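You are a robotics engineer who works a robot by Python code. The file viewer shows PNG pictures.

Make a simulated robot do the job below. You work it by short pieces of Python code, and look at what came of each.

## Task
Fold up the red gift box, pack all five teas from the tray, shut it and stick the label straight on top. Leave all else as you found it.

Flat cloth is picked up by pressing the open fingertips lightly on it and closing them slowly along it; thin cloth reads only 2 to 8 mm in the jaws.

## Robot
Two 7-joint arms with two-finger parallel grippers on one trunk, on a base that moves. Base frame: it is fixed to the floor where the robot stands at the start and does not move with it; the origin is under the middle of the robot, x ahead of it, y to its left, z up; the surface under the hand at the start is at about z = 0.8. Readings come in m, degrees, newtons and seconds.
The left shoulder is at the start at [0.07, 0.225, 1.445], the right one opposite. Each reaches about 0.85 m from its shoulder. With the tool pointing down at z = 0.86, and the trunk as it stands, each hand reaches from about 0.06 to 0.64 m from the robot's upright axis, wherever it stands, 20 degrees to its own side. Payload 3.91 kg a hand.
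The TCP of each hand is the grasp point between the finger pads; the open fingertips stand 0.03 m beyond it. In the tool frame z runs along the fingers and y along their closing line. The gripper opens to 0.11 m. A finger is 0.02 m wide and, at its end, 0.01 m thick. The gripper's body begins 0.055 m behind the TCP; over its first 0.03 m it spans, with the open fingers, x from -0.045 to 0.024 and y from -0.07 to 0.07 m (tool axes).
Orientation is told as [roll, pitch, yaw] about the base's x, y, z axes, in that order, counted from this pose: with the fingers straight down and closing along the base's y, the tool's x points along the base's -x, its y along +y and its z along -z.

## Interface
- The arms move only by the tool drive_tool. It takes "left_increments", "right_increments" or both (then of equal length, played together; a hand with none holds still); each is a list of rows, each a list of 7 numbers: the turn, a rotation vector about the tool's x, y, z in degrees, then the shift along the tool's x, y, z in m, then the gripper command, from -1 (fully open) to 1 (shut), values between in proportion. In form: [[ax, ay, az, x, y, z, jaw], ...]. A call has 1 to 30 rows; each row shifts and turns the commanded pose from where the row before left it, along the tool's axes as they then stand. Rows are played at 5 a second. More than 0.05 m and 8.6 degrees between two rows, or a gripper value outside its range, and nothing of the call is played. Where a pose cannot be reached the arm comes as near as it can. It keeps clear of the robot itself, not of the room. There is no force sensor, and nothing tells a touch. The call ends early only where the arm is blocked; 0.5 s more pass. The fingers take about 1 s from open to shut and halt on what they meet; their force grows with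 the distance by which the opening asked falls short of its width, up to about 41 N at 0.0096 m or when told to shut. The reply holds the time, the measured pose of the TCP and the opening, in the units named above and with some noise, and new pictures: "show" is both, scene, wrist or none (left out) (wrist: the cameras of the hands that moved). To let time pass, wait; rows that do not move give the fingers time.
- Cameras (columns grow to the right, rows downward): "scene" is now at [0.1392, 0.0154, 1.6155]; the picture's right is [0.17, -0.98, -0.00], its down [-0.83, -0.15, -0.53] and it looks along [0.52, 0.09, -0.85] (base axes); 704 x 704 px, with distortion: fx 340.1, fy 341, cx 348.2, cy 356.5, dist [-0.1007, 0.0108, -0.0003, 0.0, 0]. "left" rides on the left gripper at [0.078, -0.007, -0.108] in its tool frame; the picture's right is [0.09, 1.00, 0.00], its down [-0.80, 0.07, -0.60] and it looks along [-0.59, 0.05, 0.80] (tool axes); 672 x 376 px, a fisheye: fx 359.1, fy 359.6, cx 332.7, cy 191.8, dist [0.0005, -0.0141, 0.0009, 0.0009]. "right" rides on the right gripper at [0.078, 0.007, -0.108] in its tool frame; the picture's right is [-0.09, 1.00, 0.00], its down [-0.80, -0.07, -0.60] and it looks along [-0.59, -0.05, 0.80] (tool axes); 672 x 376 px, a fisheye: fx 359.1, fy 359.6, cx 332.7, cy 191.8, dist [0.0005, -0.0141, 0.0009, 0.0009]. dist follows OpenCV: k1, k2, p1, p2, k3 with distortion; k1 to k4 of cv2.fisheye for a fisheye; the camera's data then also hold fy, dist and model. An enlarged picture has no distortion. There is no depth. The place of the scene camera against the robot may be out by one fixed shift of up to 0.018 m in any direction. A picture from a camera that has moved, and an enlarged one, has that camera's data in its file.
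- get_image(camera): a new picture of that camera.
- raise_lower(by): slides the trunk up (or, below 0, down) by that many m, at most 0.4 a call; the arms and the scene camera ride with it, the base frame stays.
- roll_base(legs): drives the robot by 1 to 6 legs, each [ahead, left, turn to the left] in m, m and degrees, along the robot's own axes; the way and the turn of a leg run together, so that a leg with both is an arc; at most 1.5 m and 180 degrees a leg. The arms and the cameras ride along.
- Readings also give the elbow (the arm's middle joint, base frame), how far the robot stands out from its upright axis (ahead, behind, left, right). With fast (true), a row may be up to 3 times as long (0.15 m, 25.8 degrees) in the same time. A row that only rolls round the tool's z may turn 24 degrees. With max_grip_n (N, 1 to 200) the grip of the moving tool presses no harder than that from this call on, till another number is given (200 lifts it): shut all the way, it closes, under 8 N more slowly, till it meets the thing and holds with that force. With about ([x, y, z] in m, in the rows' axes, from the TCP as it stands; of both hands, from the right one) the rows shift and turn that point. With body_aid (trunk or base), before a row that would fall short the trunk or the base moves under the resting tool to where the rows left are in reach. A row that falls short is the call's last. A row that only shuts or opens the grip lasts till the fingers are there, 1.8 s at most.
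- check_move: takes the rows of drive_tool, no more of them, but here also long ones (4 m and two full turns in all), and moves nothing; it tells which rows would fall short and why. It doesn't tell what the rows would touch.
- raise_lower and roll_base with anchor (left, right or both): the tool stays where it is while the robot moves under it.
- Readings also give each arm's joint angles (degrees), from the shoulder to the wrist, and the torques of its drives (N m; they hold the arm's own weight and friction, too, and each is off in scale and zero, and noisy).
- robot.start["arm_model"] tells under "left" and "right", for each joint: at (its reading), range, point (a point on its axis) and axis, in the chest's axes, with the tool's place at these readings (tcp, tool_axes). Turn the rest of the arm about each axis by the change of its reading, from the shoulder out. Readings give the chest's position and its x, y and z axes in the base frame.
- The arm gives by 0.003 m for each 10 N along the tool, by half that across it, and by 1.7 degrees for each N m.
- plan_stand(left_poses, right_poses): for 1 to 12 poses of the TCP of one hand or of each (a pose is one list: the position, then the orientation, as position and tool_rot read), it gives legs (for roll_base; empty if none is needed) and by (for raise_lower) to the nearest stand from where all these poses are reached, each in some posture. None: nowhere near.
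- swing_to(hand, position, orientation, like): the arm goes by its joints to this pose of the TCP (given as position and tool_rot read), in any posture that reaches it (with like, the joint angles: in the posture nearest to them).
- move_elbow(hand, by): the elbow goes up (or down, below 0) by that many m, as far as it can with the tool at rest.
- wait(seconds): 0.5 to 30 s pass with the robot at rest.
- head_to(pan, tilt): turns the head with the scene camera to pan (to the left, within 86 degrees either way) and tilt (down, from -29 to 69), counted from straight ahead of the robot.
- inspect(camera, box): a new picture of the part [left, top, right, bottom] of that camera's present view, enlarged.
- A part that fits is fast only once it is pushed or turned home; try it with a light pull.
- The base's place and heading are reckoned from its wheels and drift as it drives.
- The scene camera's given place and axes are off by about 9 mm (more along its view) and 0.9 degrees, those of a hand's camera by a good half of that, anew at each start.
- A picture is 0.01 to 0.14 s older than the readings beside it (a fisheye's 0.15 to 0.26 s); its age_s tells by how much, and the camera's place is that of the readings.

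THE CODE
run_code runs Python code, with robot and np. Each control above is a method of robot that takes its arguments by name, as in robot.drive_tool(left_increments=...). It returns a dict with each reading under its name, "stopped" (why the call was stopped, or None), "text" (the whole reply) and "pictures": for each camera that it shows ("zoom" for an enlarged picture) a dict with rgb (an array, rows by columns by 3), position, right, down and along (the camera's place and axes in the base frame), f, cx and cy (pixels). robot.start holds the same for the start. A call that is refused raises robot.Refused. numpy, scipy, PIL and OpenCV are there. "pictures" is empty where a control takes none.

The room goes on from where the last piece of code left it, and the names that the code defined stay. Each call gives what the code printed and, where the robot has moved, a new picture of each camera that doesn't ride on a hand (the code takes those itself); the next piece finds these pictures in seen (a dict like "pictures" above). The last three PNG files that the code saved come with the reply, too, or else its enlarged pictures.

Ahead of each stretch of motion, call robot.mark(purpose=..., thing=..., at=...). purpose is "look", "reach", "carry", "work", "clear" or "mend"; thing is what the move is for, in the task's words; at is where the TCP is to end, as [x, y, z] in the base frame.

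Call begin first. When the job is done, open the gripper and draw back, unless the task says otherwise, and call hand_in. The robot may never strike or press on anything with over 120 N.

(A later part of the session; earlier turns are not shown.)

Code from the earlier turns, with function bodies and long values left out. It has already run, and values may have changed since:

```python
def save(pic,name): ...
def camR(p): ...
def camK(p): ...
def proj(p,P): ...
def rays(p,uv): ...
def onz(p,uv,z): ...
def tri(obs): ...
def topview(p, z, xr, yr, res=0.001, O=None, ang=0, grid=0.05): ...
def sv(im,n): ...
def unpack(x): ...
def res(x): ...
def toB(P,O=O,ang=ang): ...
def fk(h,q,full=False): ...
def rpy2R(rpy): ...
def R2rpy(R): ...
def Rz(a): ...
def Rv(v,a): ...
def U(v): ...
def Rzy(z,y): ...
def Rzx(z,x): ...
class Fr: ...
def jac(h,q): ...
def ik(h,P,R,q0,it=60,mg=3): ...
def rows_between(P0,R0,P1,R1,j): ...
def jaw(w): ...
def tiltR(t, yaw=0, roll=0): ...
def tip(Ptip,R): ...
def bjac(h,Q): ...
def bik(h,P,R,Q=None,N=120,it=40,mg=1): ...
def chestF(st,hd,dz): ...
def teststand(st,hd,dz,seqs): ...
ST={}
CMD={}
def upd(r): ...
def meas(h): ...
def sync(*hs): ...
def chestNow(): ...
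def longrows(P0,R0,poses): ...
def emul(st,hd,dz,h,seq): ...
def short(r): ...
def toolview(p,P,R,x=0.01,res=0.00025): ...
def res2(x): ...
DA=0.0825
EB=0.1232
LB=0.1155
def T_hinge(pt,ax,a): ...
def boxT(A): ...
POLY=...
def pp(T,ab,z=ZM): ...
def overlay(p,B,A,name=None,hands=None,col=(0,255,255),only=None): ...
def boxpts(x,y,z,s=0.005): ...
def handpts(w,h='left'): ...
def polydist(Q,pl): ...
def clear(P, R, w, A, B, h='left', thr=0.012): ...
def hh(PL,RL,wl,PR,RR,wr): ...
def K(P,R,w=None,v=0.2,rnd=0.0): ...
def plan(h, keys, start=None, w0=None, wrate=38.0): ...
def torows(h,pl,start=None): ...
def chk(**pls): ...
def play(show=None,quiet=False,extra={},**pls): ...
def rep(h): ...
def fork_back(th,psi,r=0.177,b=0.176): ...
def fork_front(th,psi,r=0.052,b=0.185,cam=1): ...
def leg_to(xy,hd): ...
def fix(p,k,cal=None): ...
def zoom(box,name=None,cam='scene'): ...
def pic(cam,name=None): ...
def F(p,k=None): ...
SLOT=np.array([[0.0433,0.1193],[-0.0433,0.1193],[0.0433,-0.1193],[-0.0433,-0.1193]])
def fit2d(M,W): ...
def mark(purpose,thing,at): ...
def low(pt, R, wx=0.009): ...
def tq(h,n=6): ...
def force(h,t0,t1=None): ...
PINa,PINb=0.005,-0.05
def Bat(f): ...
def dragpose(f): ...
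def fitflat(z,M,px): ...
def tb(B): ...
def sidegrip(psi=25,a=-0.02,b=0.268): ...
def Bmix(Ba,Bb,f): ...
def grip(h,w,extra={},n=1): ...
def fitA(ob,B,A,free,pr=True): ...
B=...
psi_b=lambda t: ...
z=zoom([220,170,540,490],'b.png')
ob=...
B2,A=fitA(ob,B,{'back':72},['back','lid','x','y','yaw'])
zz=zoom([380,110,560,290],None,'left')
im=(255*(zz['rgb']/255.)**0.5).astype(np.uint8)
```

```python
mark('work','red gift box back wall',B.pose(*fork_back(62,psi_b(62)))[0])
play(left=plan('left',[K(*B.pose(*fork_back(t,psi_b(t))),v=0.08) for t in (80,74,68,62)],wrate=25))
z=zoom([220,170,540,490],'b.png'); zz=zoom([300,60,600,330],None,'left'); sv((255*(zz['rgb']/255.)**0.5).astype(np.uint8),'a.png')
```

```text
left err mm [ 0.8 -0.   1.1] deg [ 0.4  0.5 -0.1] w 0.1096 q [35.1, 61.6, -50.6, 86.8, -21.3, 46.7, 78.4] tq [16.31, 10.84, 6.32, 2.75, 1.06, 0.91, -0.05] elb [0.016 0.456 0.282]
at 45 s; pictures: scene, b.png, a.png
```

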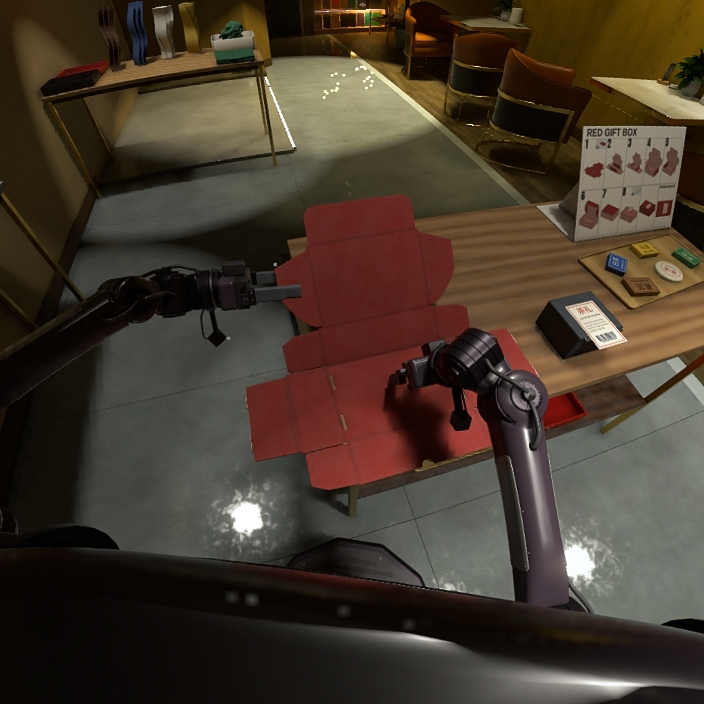

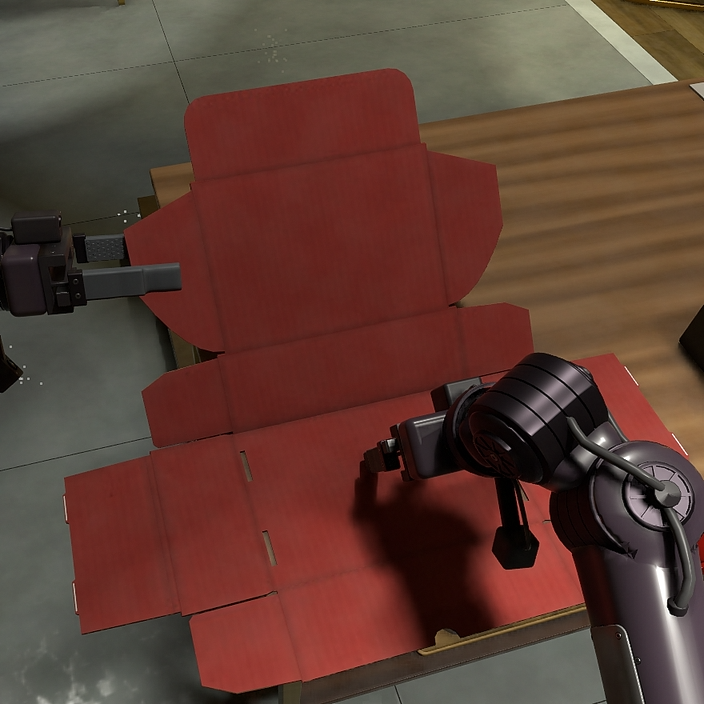

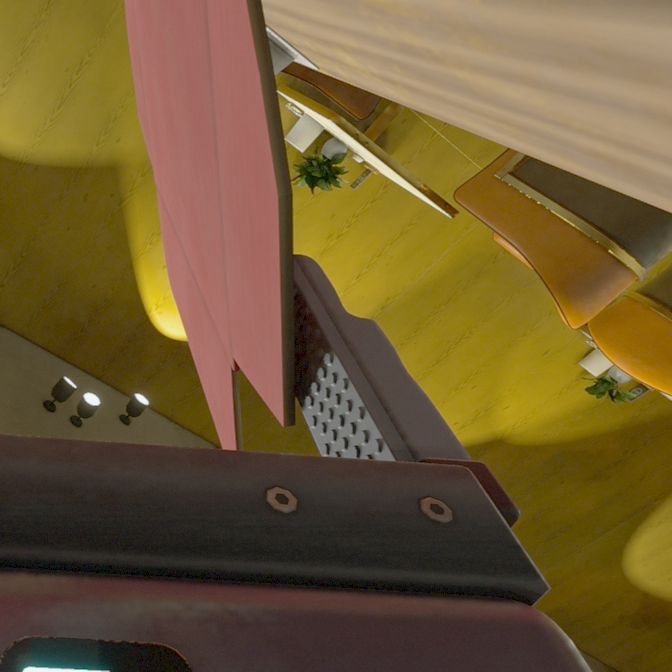

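```python
ob=[(z,'lid',(0.32,LB),(190,184)),(z,'lid',(0.32,-LB),(426,143)),(z,'dL',(0.289,0.184),(124,231)),(z,'dR',(0.289,-0.184),(496,165)),(z,'ebL',(0.1423,0.1995),(142,392)),(z,'ebR',(0.1423,-0.1995),(529,310)),(z,'lid',(0.162,LB),(223,352)),(z,'lid',(0.162,-LB),(451,305)),(z,'base',SLOT[1],(269,548)),(z,'base',SLOT[0],(245,466)),(z,'iL',(-0.0765,0.2865),(81,633)),(zz,'dL',(0.289,0.184),(285,425)),(zz,'lid',(0.32,LB),(233,368))]
B2,A=fitA(ob,B,{'back':45},['back','lid','dL','x','y','yaw'])
mark('work','red gift box back wall',B.pose(*fork_back(36,psi_b(36)))[0])
play(left=plan('left',[K(*B.pose(*fork_back(t,psi_b(t))),v=0.08) for t in (55,48,42,36)],wrate=25))
z=zoom([220,170,540,490],'b.png'); zz=zoom([300,60,600,330],None,'left'); sv((255*(zz['rgb']/255.)**0.5).astype(np.uint8),'a.png')
```

```text
(array([ 0.0941, -0.1308]), np.float64(-0.11)) {'back': np.float64(35.3), 'lid': np.float64(16.3), 'dL': np.float64(4.8)} res [ 2 -1  4  1  0  0  2  1  0 -2 -5  0  1  0 -6  2  1  1  2  0  1  2  0  2  1  1]
left err mm [-0.6  0.2  1.2] deg [ 0.2  0.5 -0.4] w 0.1096 q [27.3, 45.7, -40.0, 67.6, -17.8, 51.8, 96.2] tq [16.59, 11.46, 5.44, 3.92, 0.94, 0.95, -0.02] elb [0.007 0.406 0.218]
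at 47 s; pictures: scene, b.png, a.png
```

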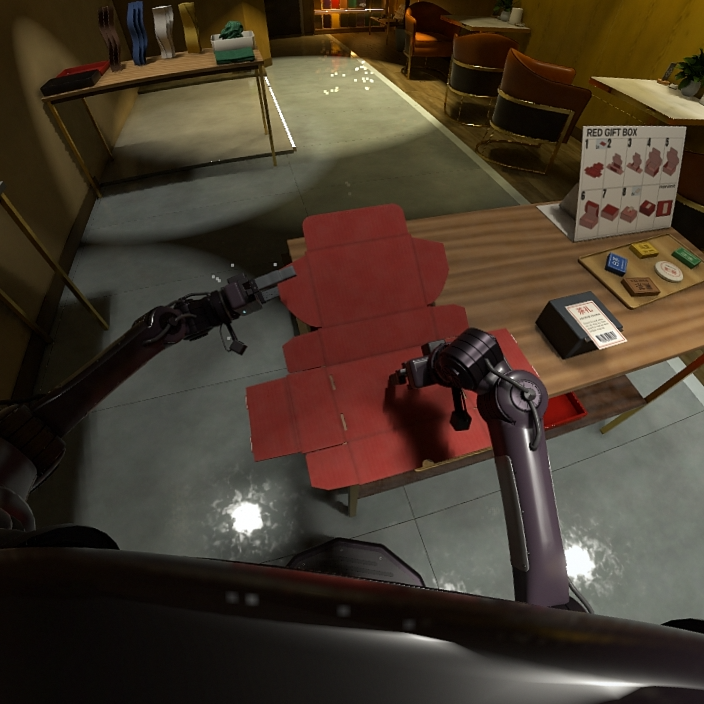

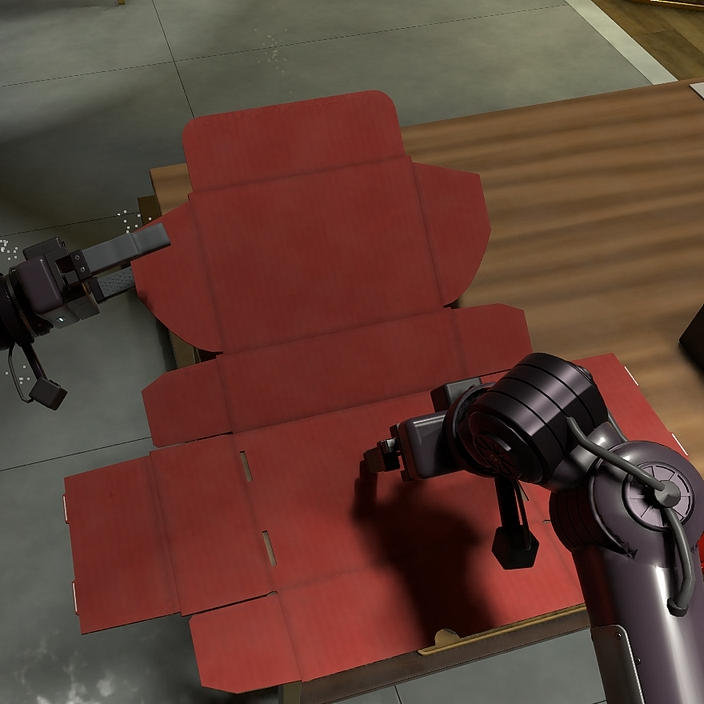

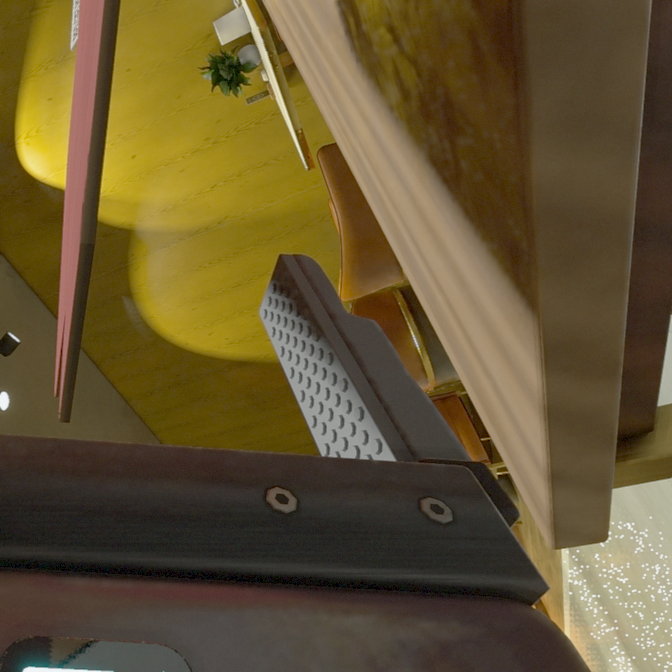

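```python
ob=[(z,'lid',(0.32,LB),(188,193)),(z,'lid',(0.32,-LB),(411,156)),(z,'dR',(0.289,-0.184),(479,174)),(z,'ebL',(0.1423,0.1995),(142,392)),(z,'ebR',(0.1423,-0.1995),(524,310)),(z,'lid',(0.162,LB),(222,352)),(z,'lid',(0.162,-LB),(445,305)),(z,'base',SLOT[1],(269,548)),(z,'base',SLOT[0],(245,466)),(z,'iL',(-0.0765,0.2865),(81,633)),(zz,'dL',(0.289,0.184),(65,421)),(zz,'dL',(0.23,0.184),(88,243)),(zz,'lid',(0.32,LB),(55,395))]
B2,A=fitA(ob,B,{'back':32},['back','lid','dL','x','y','yaw']); overlay(F(zz),B2,A,'a.png')
A={'back':A['back']}
pin2=low([0.03,PINb,-0.0035],tiltR(16))
psi_f=lambda t: np.interp(t,[0,40,80,110,150],[32,40,48,45,35])
for t in (0,30,60,90,110,120,130,140,150):
    G=fork_front(t,psi_f(t),cam=-1)
    print(t,clear(*G,0.007,A|{'front':t},B,thr=0.02),clear(*pin2,0.1,A|{'front':t},B,'right',0.02),round(hh(*G,0.007,*pin2,0.1),3))
P,R=CMD['left']
G0=B.pose(*fork_front(0,32,cam=-1))
mid=B.pose([0.03,0.33,0.10],Rzx([0.3,-0.9,-0.3],[0,0,-1]))
pL=plan('left',[K(P-0.06*R[:,2],R,rnd=0.03),K(*mid,w=0.05,rnd=0.05),K(G0[0]-0.07*G0[1][:,2]+B.R@[-0.02,0.03,0],G0[1],w=0.03,rnd=0.03),K(*G0)])
pF=plan('left',[K(*B.pose(*fork_front(t,psi_f(t),cam=-1)),v=0.1) for t in range(10,141,10)],start=G0)
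print(len(pL),len(pF),chk(left=pL+pF)); print(chk(right=plan('right',[K(*B.pose(pin2[0]+[0,0,0.01],pin2[1]))])))
```

```text
(array([ 0.0942, -0.13  ]), np.float64(0.16)) {'back': np.float64(40.1), 'lid': np.float64(-5.4), 'dL': np.float64(-2.6)} res [ -1  -2   1  -3   2  -2  -1  -1   1  -1   1   0   1   1   0   1   1   1   0   4   0   6   0   0   1 -80]
0 {'fing:efL': 3.5} {'fing:base': 0.1, 'fing:oR': 17.0, 'fing:table': 0.0} 0.187
30 {'fing:efL': 3.5} {'fing:base': 0.1, 'fing:oR': 17.0, 'fing:table': 0.0} 0.175
60 {'fing:efL': 3.5} {'fing:base': 0.1, 'fing:oR': 17.0, 'fing:table': 0.0} 0.163
90 {'fing:efL': 3.5} {'fing:base': 0.1, 'fing:oR': 17.0, 'fing:table': 0.0, 'cam:front': 18.0} 0.154
110 {'fing:efL': 3.5, 'fing:oL': 17.7} {'fing:base': 0.1, 'fing:oR': 17.0, 'fing:table': 0.0} 0.151
120 {'fing:efL': 3.5, 'fing:oL': 14.3} {'fing:base': 0.1, 'fing:oR': 17.0, 'fing:table': 0.0} 0.15
130 {'fing:efL': 3.5, 'fing:oL': 10.5, 'body:iL': 7.8} {'fing:base': 0.1, 'fing:oR': 17.0, 'fing:table': 0.0} 0.15
140 {'fing:efL': 3.5, 'fing:oL': 6.2, 'fing:sL': 18.4, 'body:oL': 16.8, 'body:sL': 11.7, 'body:iL': 0.2} {'fing:base': 0.1, 'fing:oR': 17.0, 'fing:table': 0.0} 0.149
150 {'fing:efL': 3.5, 'fing:oL': 1.6, 'fing:sL': 10.0, 'fing:iL': 12.6, 'body:oL': 0.5, 'body:sL': 0.4, 'body:iL': 0.0, 'wrist:iL': 16.6} {'fing:base': 0.1, 'fing:oR': 17.0, 'fing:table': 0.0} 0.147
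24 19 every row is in reach
every row is in reach
at 47 s; pictures: scene, a.png
```

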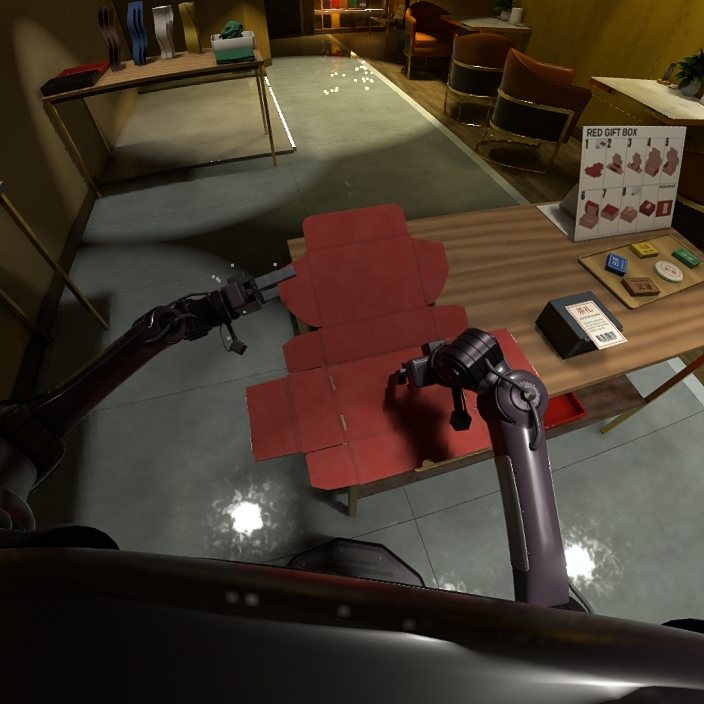

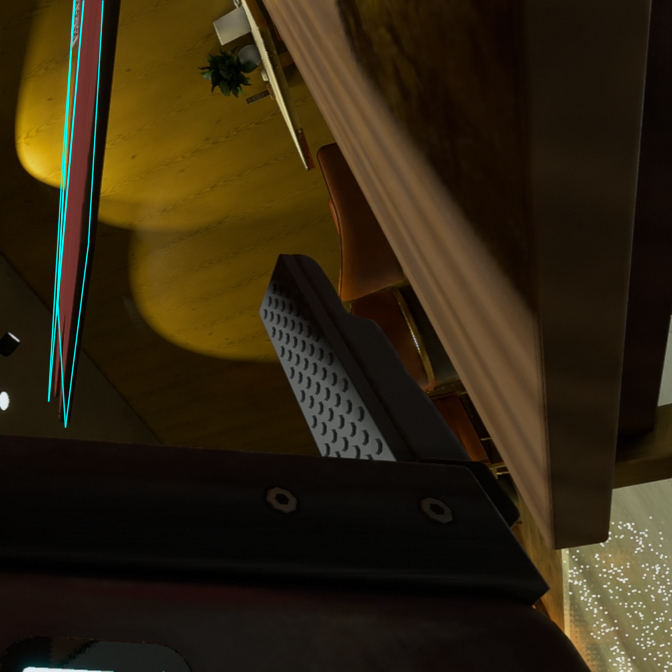

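```python
psi_f=lambda t: np.interp(t,[0,40,80,130],[32,40,50,60])
for t in (110,120,130,135): print(t,clear(*fork_front(t,psi_f(t),r=0.055,cam=-1),0.007,A|{'front':t},B,thr=0.02))
for P,R,w in pL: 
    c=clear(*B.ipose(P,R),w,A,B,thr=0.012)
    if c: print(np.round(B.inv(P),3),c)
P,R=CMD['right']; p2=B.pose(*pin2)
pR=plan('right',[K(P+[0,0,0.016],R,v=0.05),K(p2[0]+[0,0,0.016],p2[1],v=0.08),K(*p2,v=0.03)])
pF=plan('left',[K(*B.pose(*fork_front(t,psi_f(t),r=0.055,cam=-1)),v=0.1) for t in range(10,131,10)],start=G0,wrate=32)
print(chk(left=pL+pF,right=pR))
```

```text
110 {'fing:efL': 3.5, 'fing:oL': 18.4}
120 {'fing:efL': 3.5, 'fing:oL': 14.3}
130 {'fing:efL': 3.5, 'fing:oL': 9.7}
135 {'fing:efL': 3.5, 'fing:oL': 7.4, 'body:iL': 14.6}
every row is in reach
at 47 s; pictures: scene
```

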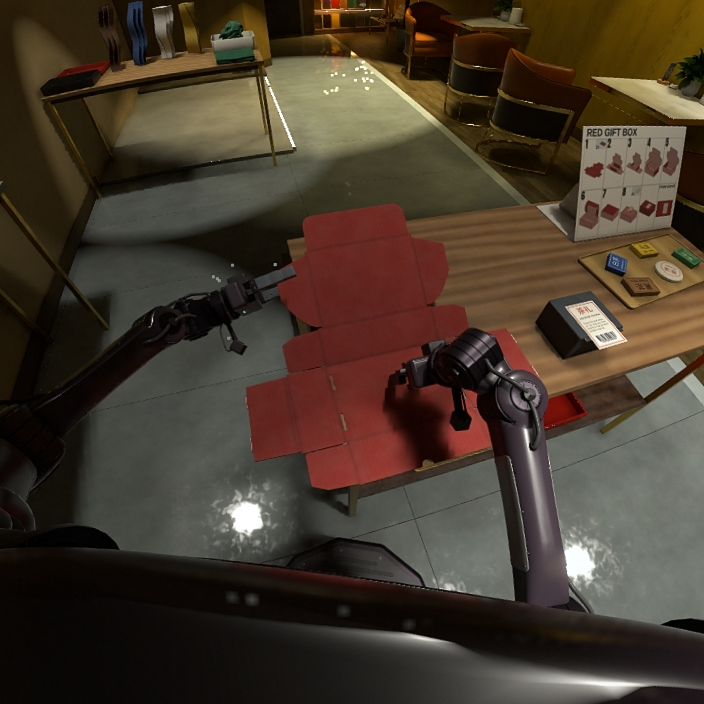

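```python
mark('reach','red gift box front wall',G0[0])
play(left=pL,right=pR)
print(grip('left',0.006))
z=zoom([220,330,460,570]); overlay(F(z),B,A,'a.png'); wl=pic('left'); overlay(F(wl),B,A,'b.png')
```

```text
left err mm [-1.5  2.7  0.5] deg [ 0.2  0.2 -0.1] w 0.0301 q [-23.7, 50.1, -61.6, 110.3, 42.8, 26.4, -68.7] tq [-1.24, 6.55, 0.27, 5.68, 0.58, 1.23, 0.04] elb [-0.159  0.494  0.211]
right err mm [-2.1  0.8  5.2] deg [-0.1 -0.1 -0.2] w 0.1 q [11.9, -7.1, -12.8, 96.1, -21.6, -93.6, 11.5] tq [7.89, -2.63, 0.24, 4.35, 0.11, 0.43, 0.0] elb [-0.272 -0.145  0.115]
0.0064
at 54 s; pictures: scene, a.png, b.png
```

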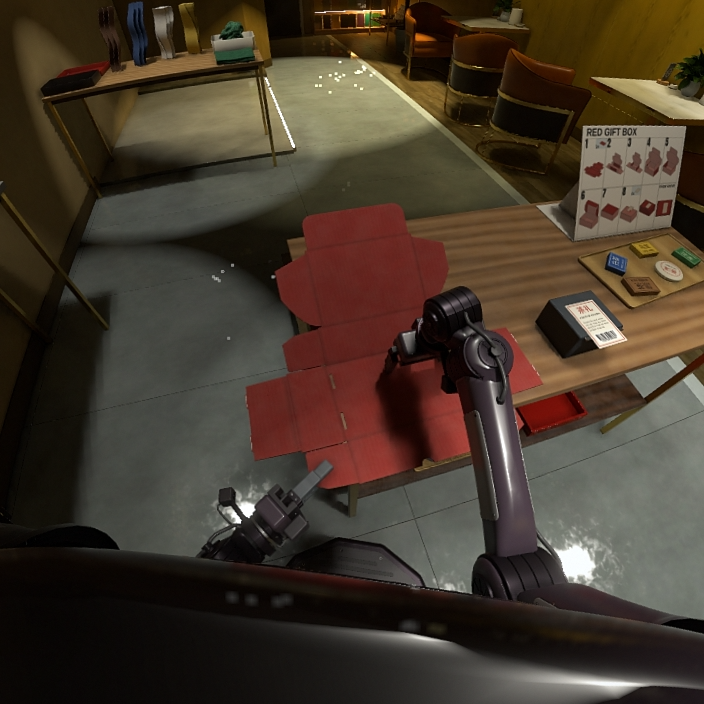

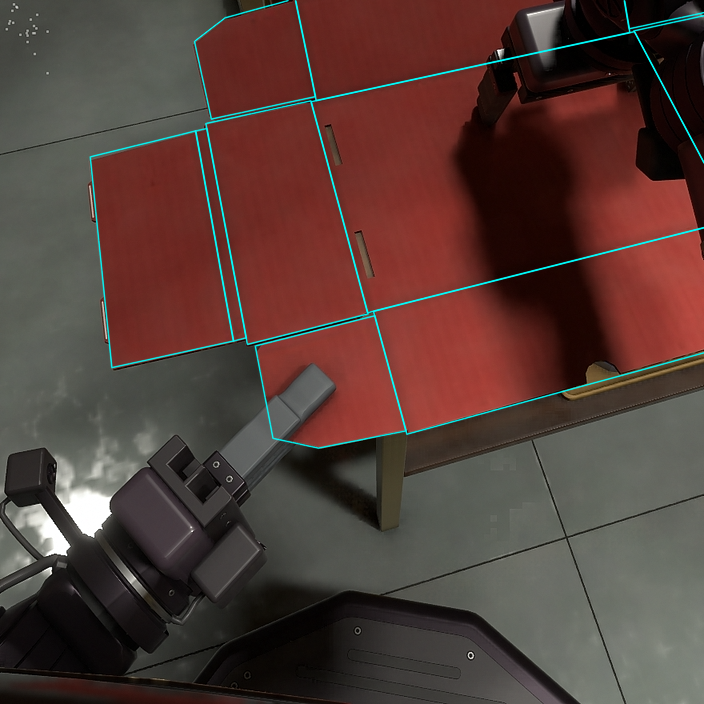

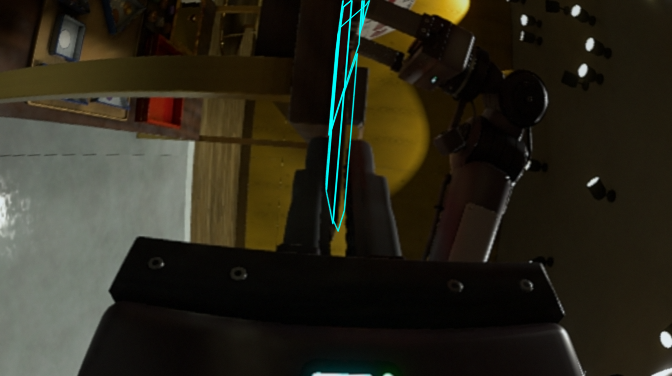

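```python
FF=lambda t: B.pose(*fork_front(t,psi_f(t),r=0.055,cam=-1))
mark('work','red gift box front wall',FF(130)[0])
pF=plan('left',[K(*FF(t),v=0.1) for t in range(10,131,10)],wrate=32)
play(left=pF); rep('right')
z=zoom([260,300,540,580],'a.png'); overlay(F(z),B,A|{'front':128},'a.png')
for t,w in ((120,0.02),(105,0.045),(90,0.07)): print(clear(*B.ipose(*FF(t)),w,A|{'front':t},B))
play(left=plan('left',[K(*FF(120),w=0.025),K(*FF(105),w=0.05),K(*FF(90),w=0.07)],wrate=30))
z2=zoom([260,300,540,580],'b.png'); wl=pic('left','c.png')
```

```text
left err mm [0.9 2.1 2.4] deg [-0.1  0.   0. ] w 0.0074 q [37.0, 52.7, -51.8, 100.8, -78.2, 17.5, 70.2] tq [14.13, 8.55, 5.65, 3.07, 0.09, 1.06, 0.15] elb [0.032 0.424 0.256]
right err mm [0.2 0.5 6.3] deg [ 0.  -0.5 -0.3] w 0.1 q [11.6, -6.8, -13.0, 96.5, -21.5, -93.2, 11.9] tq [6.69, -1.59, -0.03, 3.82, -0.07, -0.05, -0.08] elb [-0.274 -0.143  0.118]
{'fing:efL': 10.0, 'fing:oL': 11.0}
{}
{}
left err mm [-0.3  0.4  3.4] deg [0.3 0.  0.2] w 0.0706 q [22.4, 72.8, -53.8, 135.4, -41.2, -18.1, 59.8] tq [8.0, 9.54, 4.04, 3.7, 0.93, 0.33, -0.06] elb [-0.019  0.504  0.315]
at 60 s; pictures: scene, a.png, b.png, c.png
```

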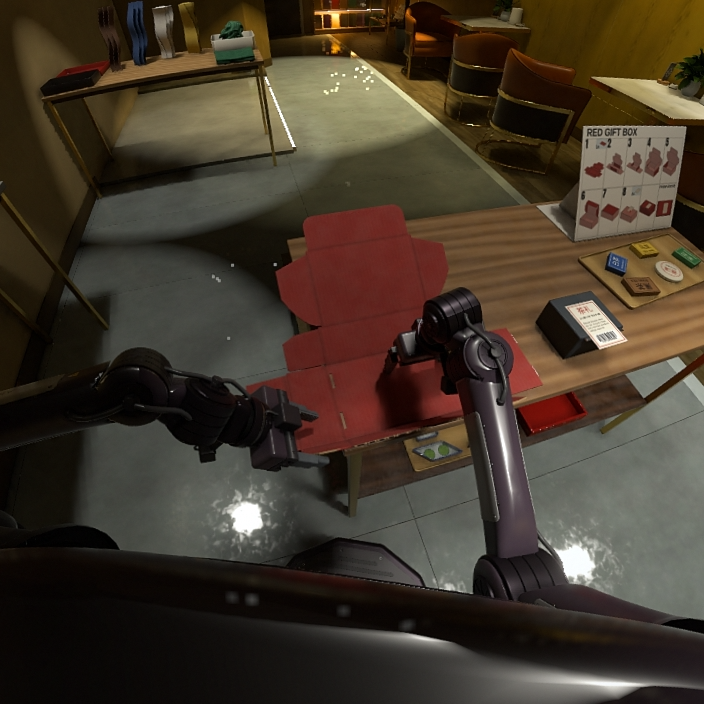

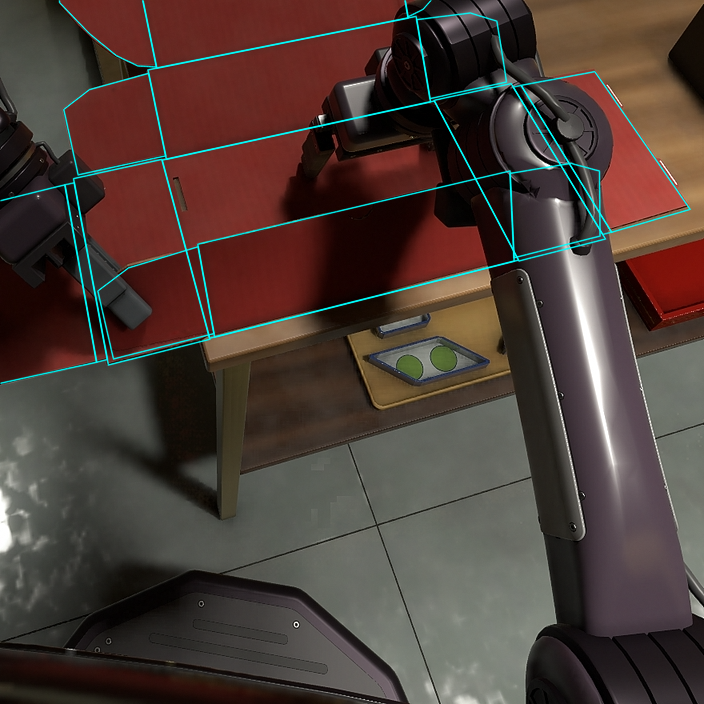

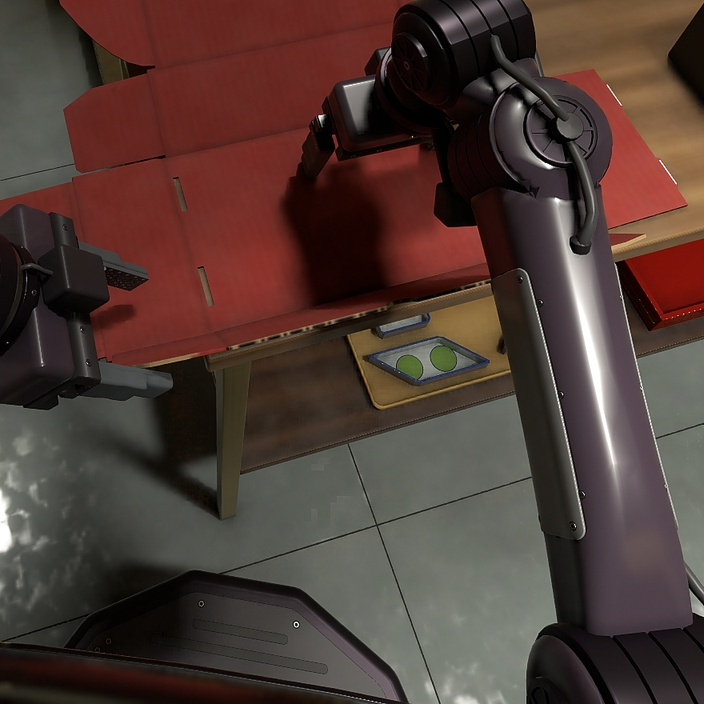

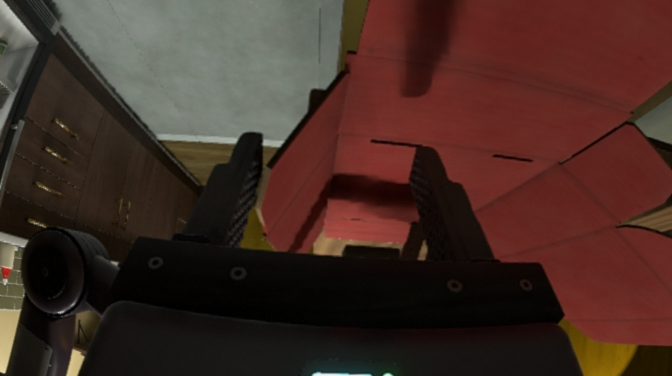

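```python
zz=zoom([210,50,410,260],None,'left'); sv((255*(zz['rgb']/255.)**0.6).astype(np.uint8),'a.png')
ob=[(z2,'base',SLOT[0],(180,194)),(z2,'base',SLOT[1],(206,286)),(z2,'iR',(0.0765,-0.2865),(595,71)),(z2,'iR',(-0.0765,-0.2865),(687,207)),(z2,'efR',(-0.1423,-0.1995),(643,236)),(z2,'front',(-0.16,EB),(226,351))]
B2,A2=fitA(ob,B,A|{'front':70},['front','x','y','yaw']); overlay(F(zz),B2,A2,'b.png'); print(clear(*B.ipose(*meas('left')),0.07,A2,B2))
```

```text
(array([ 0.0967, -0.1294]), np.float64(-0.41)) {'back': np.float64(40.1), 'front': np.float64(61.2)} res [-1  0 -1  0 -3 -1  0  0  3  2  1 -2]
{'fing:efL': 1.0}
at 60 s; pictures: a.png, b.png
```

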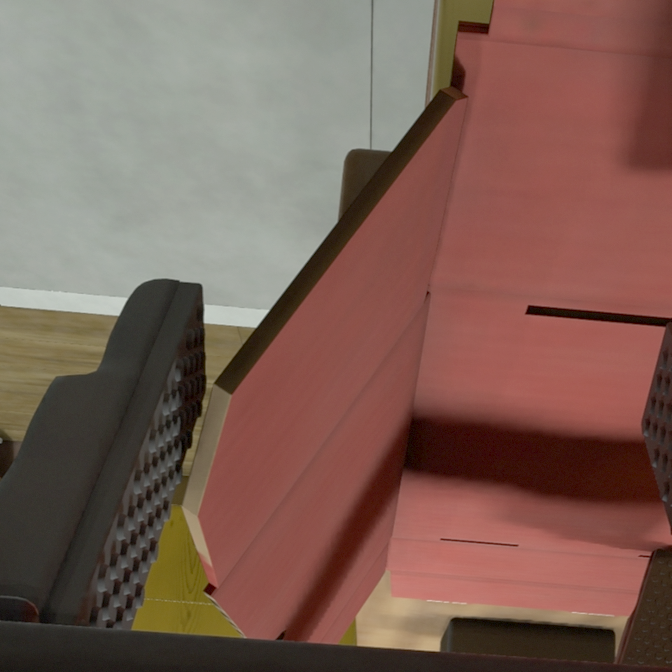

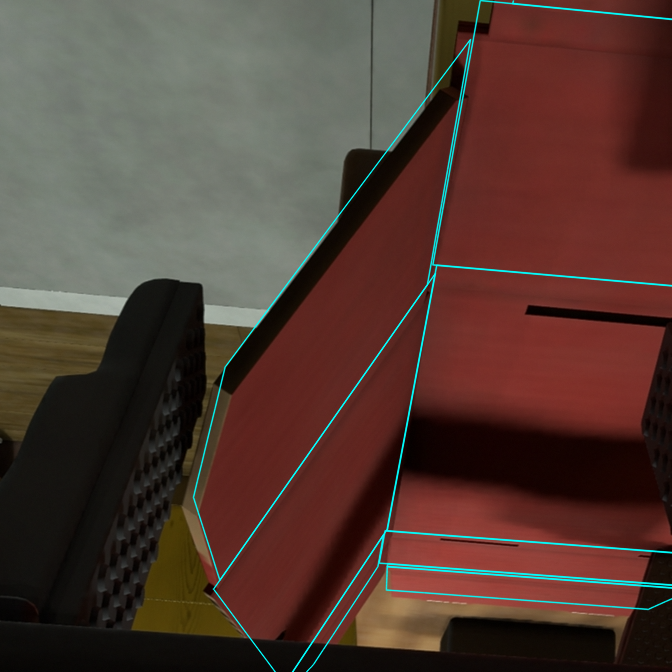

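```python
print(grip('left',0.11))
zz=zoom([150,50,410,280],None,'left'); sv((255*(zz['rgb']/255.)**0.6).astype(np.uint8),'a.png')
z2=zoom([260,300,540,580],'b.png')
```

```text
0.1099
at 61 s; pictures: scene, a.png, b.png
```

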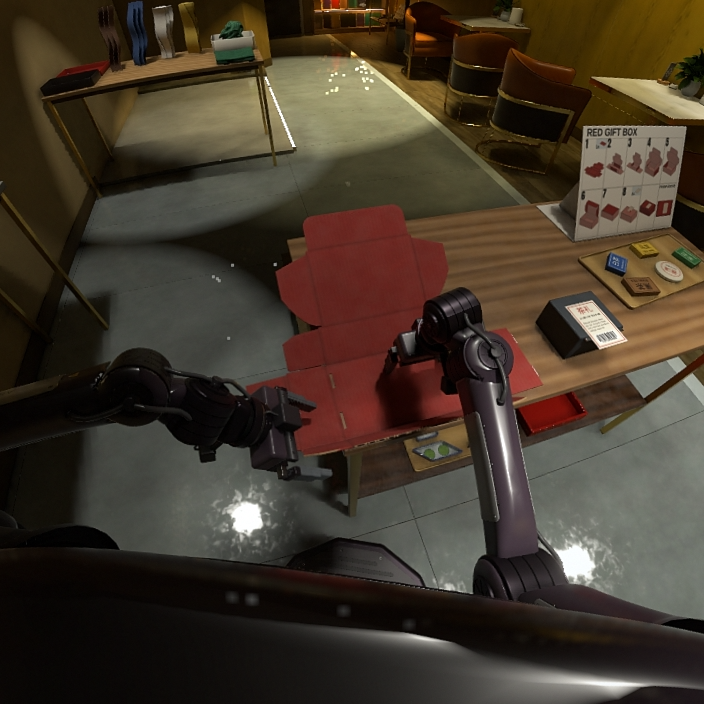

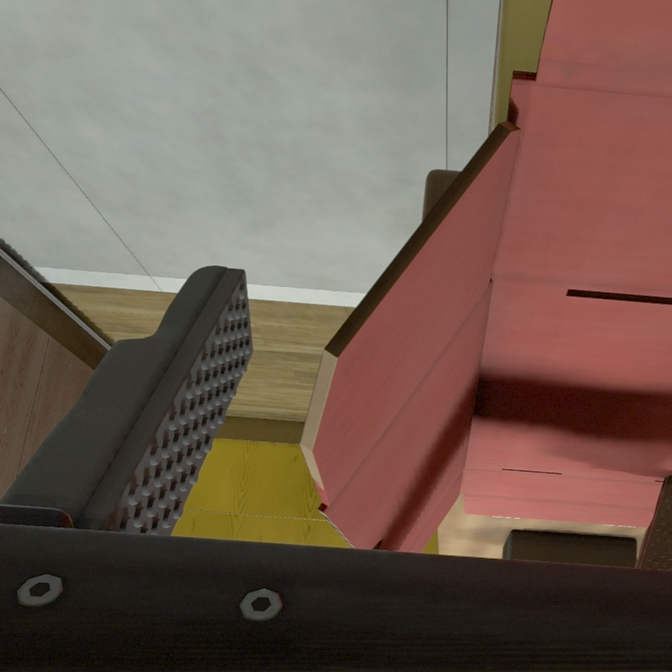

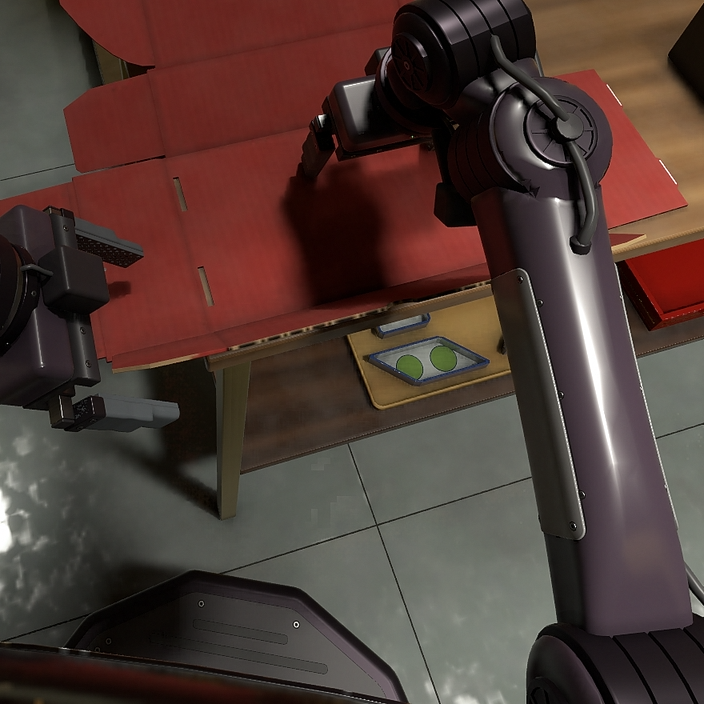

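```python
ob=[(z2,'base',SLOT[0],(180,194)),(z2,'base',SLOT[1],(206,286)),(z2,'iR',(0.0765,-0.2865),(595,71)),(z2,'iR',(-0.0765,-0.2865),(687,207)),(z2,'efR',(-0.1423,-0.1995),(643,236)),(z2,'front',(-0.16,EB),(226,351)),(z2,'efL',(-0.1423,0.1995),(114,368))]
B,A=fitA(ob,B,A|{'front':61},['front','efL','x','y','yaw'])
ob=[(z,'front',(-0.16,EB),(198,243)),(z,'efL',(-0.1423,0.1995),(98,291))]
overlay(F(z),B,A|{'front':128},'a.png',only=['base']); 
psi_f=lambda t: np.interp(t,[0,40,90,142],[32,40,52,68]); r_f=lambda t: np.interp(t,[90,142],[0.055,0.064])
FF=lambda t: B.pose(*fork_front(t,psi_f(t),r=r_f(t),cam=-1))
for t in (120,130,136,142): print(t,clear(*B.ipose(*FF(t)),0.007,A|{'front':t,'efL':0},B,thr=0.02))
pF=plan('left',[K(*FF(100),w=0.04),K(*FF(112),w=0.006)]+[K(*FF(t),v=0.1) for t in (122,132,142)],wrate=25); print(chk(left=pF))
```

```text
(array([ 0.0968, -0.1298]), np.float64(-0.37)) {'back': np.float64(40.1), 'front': np.float64(61.1), 'efL': np.float64(2.9)} res [ 0  0 -1  0 -2 -1  1  0  3  1  1 -2 -2  0]
120 {'fing:efL': 3.5, 'fing:oL': 18.4}
130 {'fing:efL': 3.5, 'fing:oL': 14.7}
136 {'fing:efL': 3.5, 'fing:oL': 12.2}
142 {'fing:efL': 3.5, 'fing:oL': 9.3, 'body:oL': 15.6, 'body:sL': 13.7, 'body:iL': 10.1}
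every row is in reach
at 61 s; pictures: scene, a.png
```

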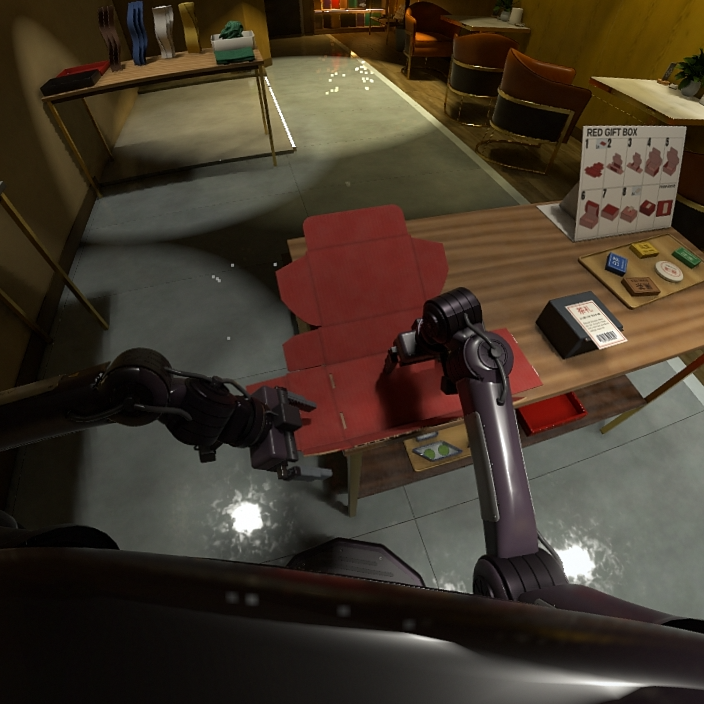

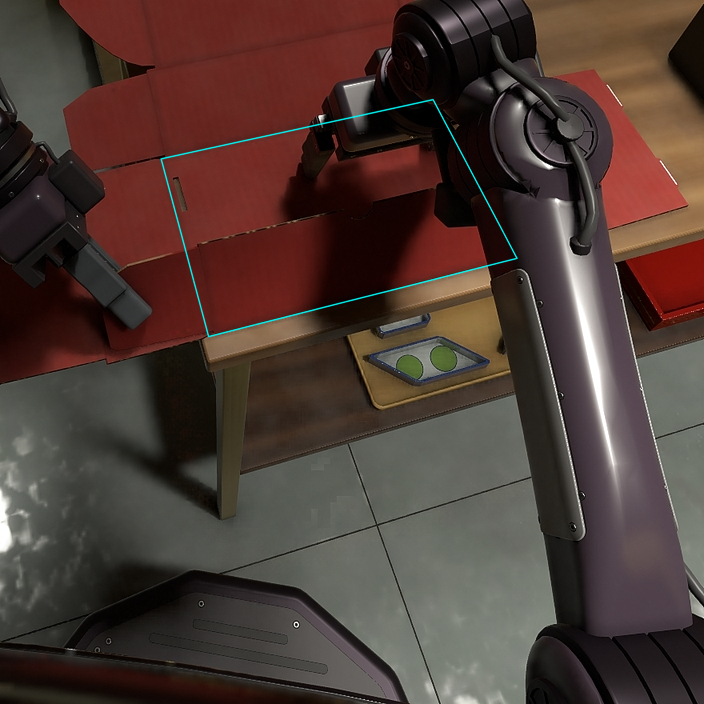

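```python
mark('work','red gift box front wall',FF(142)[0])
play(left=plan('left',[K(*FF(72),w=0.03)|{'t':0.8},K(*FF(76),w=0.006)|{'t':0.6}]+[K(*FF(t),v=0.1) for t in (82,92,102,112,122,132,142)],wrate=28))
z=zoom([280,330,480,530],'a.png'); rep('right')
upd(robot.wait(seconds=7)); rep('left')
play(left=plan('left',[K(*FF(132),w=0.02),K(*FF(112),w=0.055),K(*FF(92),w=0.09)],wrate=30))
z2=zoom([260,300,540,580],'b.png'); zz=zoom([150,50,450,280],None,'left'); sv((255*(zz['rgb']/255.)**0.6).astype(np.uint8),'c.png')
```

```text
left err mm [0.1 1.5 2.1] deg [ 0.1 -0.1 -0. ] w 0.0071 q [59.6, 45.6, -79.0, 83.8, -81.9, 35.4, 67.1] tq [19.6, 3.47, 5.72, 0.96, 0.38, 0.8, 0.12] elb [0.079 0.368 0.296]
right err mm [-1.2  0.9  5.9] deg [-0.1 -0.6 -0.5] w 0.0999 q [11.5, -6.7, -13.2, 96.5, -21.3, -92.9, 12.1] tq [6.05, -1.53, -0.12, 3.7, -0.29, -0.74, -0.17] elb [-0.271 -0.144  0.119]
left err mm [0.3 1.4 2.1] deg [ 0.1 -0.1 -0. ] w 0.007 q [59.7, 45.6, -79.0, 83.8, -81.9, 35.3, 67.1] tq [19.19, 3.7, 5.85, 1.29, 0.38, 0.95, 0.12] elb [0.079 0.368 0.296]
left err mm [-1.1  1.1  1.7] deg [ 0.1  0.1 -0.1] w 0.0904 q [46.0, 75.0, -78.2, 134.6, -37.1, -14.4, 64.0] tq [8.59, 7.58, 4.18, 3.06, 0.9, 0.36, -0.05] elb [0.003 0.497 0.341]
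at 75 s; pictures: scene, a.png, b.png, c.png
```

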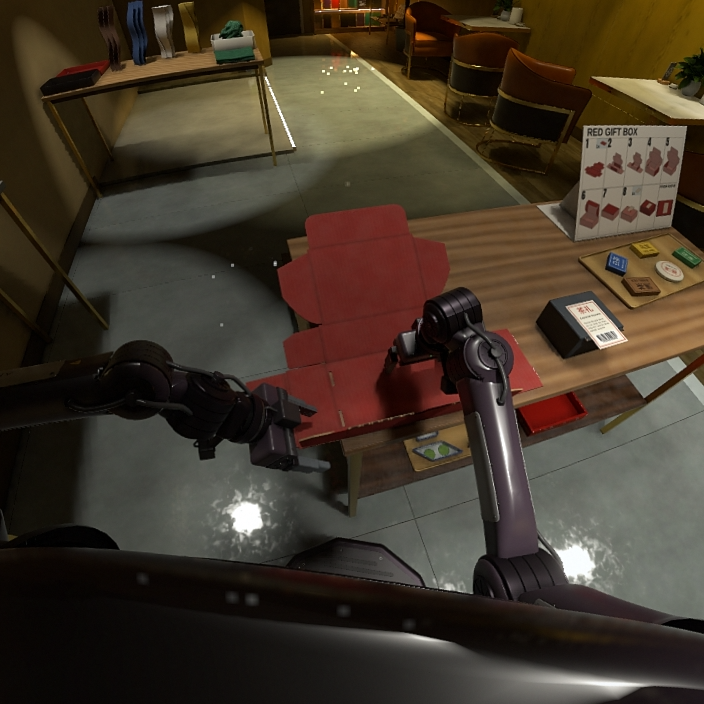

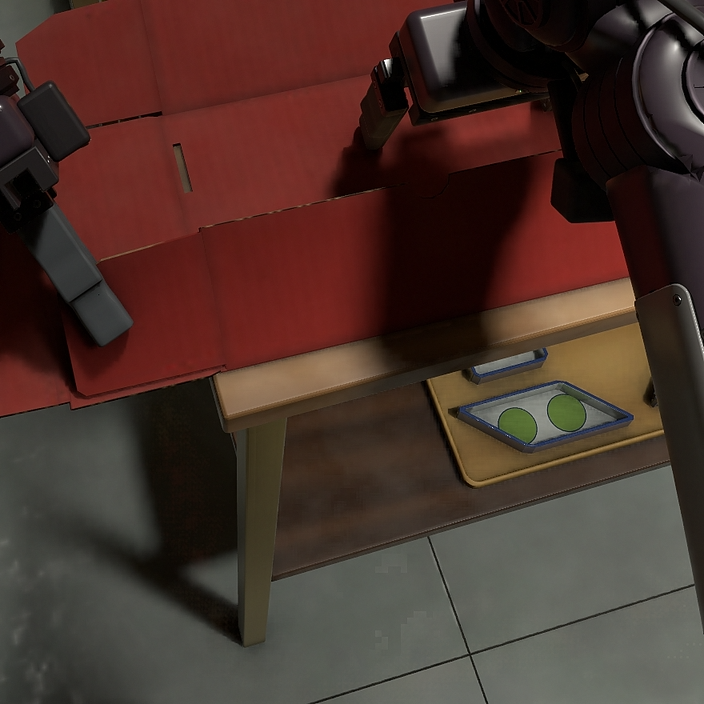

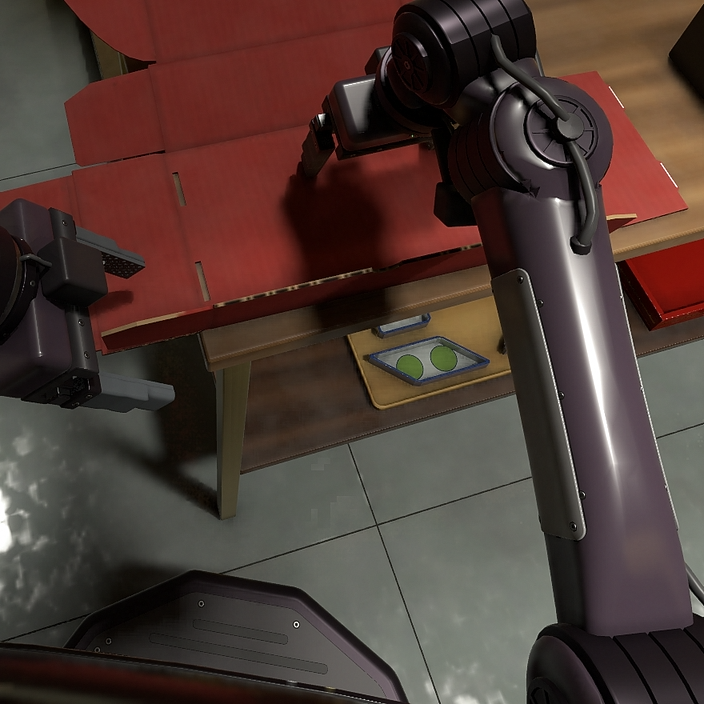

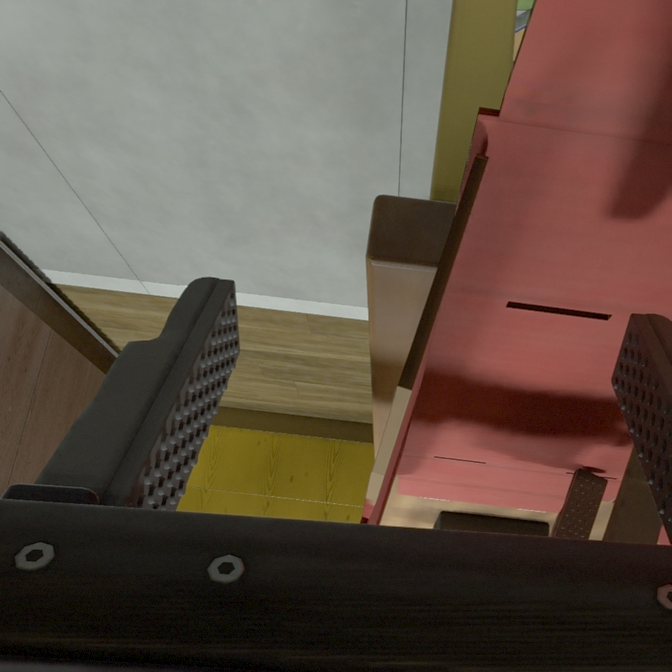

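```python
ob=[(z2,'base',SLOT[0],(179,189)),(z2,'base',SLOT[1],(202,281)),(z2,'iR',(0.0765,-0.2865),(597,71)),(z2,'iR',(-0.0765,-0.2865),(686,209)),(z2,'efR',(-0.1423,-0.1995),(636,217)),(z2,'front',(-0.16,EB),(216,304)),(z2,'efL',(-0.1423,0.1995),(101,334))]
B,A=fitA(ob,B,A|{'front':80},['front','efL','x','y','yaw'])
fitA([(z,'front',(-0.16,EB),(200,228)),(z,'base',SLOT[0],(182,168)),(z,'front',(-DA,EB),(222,371))],B,A|{'front':140},['front','x','y'])
overlay(F(z2),B,A,'a.png')
```

```text
(array([ 0.0997, -0.1296]), np.float64(-1.5)) {'back': np.float64(40.1), 'front': np.float64(79.1), 'efL': np.float64(1.5)} res [ 0 -1  0 -1 -1  0  2  1  0 -2 -2  2  1  0]
(array([ 0.0995, -0.1287]), np.float64(-1.5)) {'back': np.float64(40.1), 'front': np.float64(136.7), 'efL': np.float64(1.5)} res [-2  1  0 -1  3  0]
at 75 s; pictures: a.png
```

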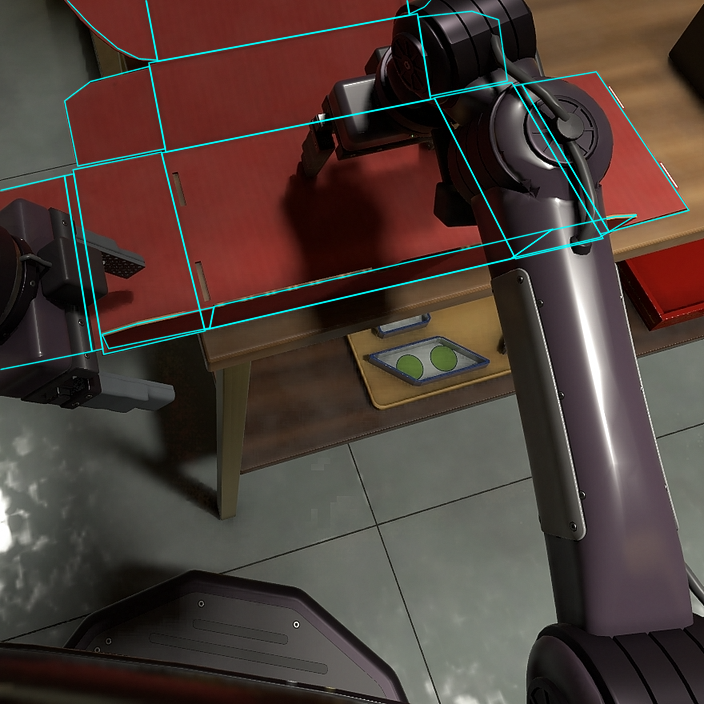

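```python
A['back']=37; A['efL']=0
def armpts(h,q=None):
    q=ST[h+'_joint angles'] if q is None else q; P,Rt,pts=fk(h,q,True); pts=chestNow().p(pts)
    return np.vstack([np.linspace(pts[3],pts[4],14),np.linspace(pts[4],pts[5],5),np.linspace(pts[1],pts[3],10)])
def armclear(h,A,B,q=None,rad=0.05):
    W=B.inv(armpts(h,q)); T=boxT(A); d={k:polydist((W-T[k][:3,3])@T[k][:3,:3],pl).min()-rad for k,pl in POLY.items()}; k=min(d,key=d.get); return k,round(d[k],3)
Rp=tiltR(12,90); pin3=low([0.0,-0.258,-0.0075],Rp)
def fb2(t):
    return fork_back(t,np.interp(t,[37,80,150],[5,-18,-30]),r=np.interp(t,[37,150],[0.175,0.172]),b=0.168)
for t in (37,60,90,110,120,130,140,146,150,154):
    print(t,clear(*fb2(t),0.003,A|{'back':t},B,thr=0.02),{k:v for k,v in clear(*pin3,0.11,A|{'back':t},B,'right',0.04).items() if 'fing' not in k})
P,R=CMD['right']; p3=B.pose(*pin3)
pR=plan('right',[K(P+[0,0,0.035],R,v=0.08,rnd=0.02),K(p3[0]+[0,0,0.035],p3[1],w=0.11,rnd=0.02),K(*p3,v=0.04)])
for P,R,w in pR:
    c={k:v for k,v in clear(*B.ipose(P,R),w,A,B,'right').items() if k not in('fing:base','fing:table','fing:iR')}
    if c: print(B.inv(P),c)
P,R=CMD['left']; G=B.pose(*fb2(37))
pL=plan('left',[K(P-0.07*R[:,2],R,rnd=0.03),K(G[0]-0.08*G[1][:,2],G[1],w=0.05,rnd=0.04),K(*G,v=0.1,w=0.04)])
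for P,R,w in pL:
    c=clear(*B.ipose(P,R),w,A,B)
    if c: print(B.inv(P),c)
pF=plan('left',[K(*B.pose(*fb2(t)),v=0.12) for t in range(42,153,5)],start=G,wrate=32)
print(chk(left=pL+pF,right=pR))
```

```text
37 {'fing:dL': 1.5} {}
60 {'fing:dL': 1.5} {}
90 {'fing:dL': 1.5} {'body:ebR': 37.0}
110 {'fing:dL': 1.5} {'body:ebR': 37.6}
120 {'fing:dL': 1.5} {}
130 {'fing:dL': 1.5} {}
140 {'fing:dL': 1.5} {'body:dR': 39.9}
146 {'fing:dL': 1.5} {'body:dR': 38.9}
150 {'fing:efL': 12.0, 'fing:dL': 1.5} {'body:dR': 38.9}
154 {'fing:efL': 0.9, 'fing:dL': 1.5} {}
every row is in reach
at 75 s; pictures: scene
```

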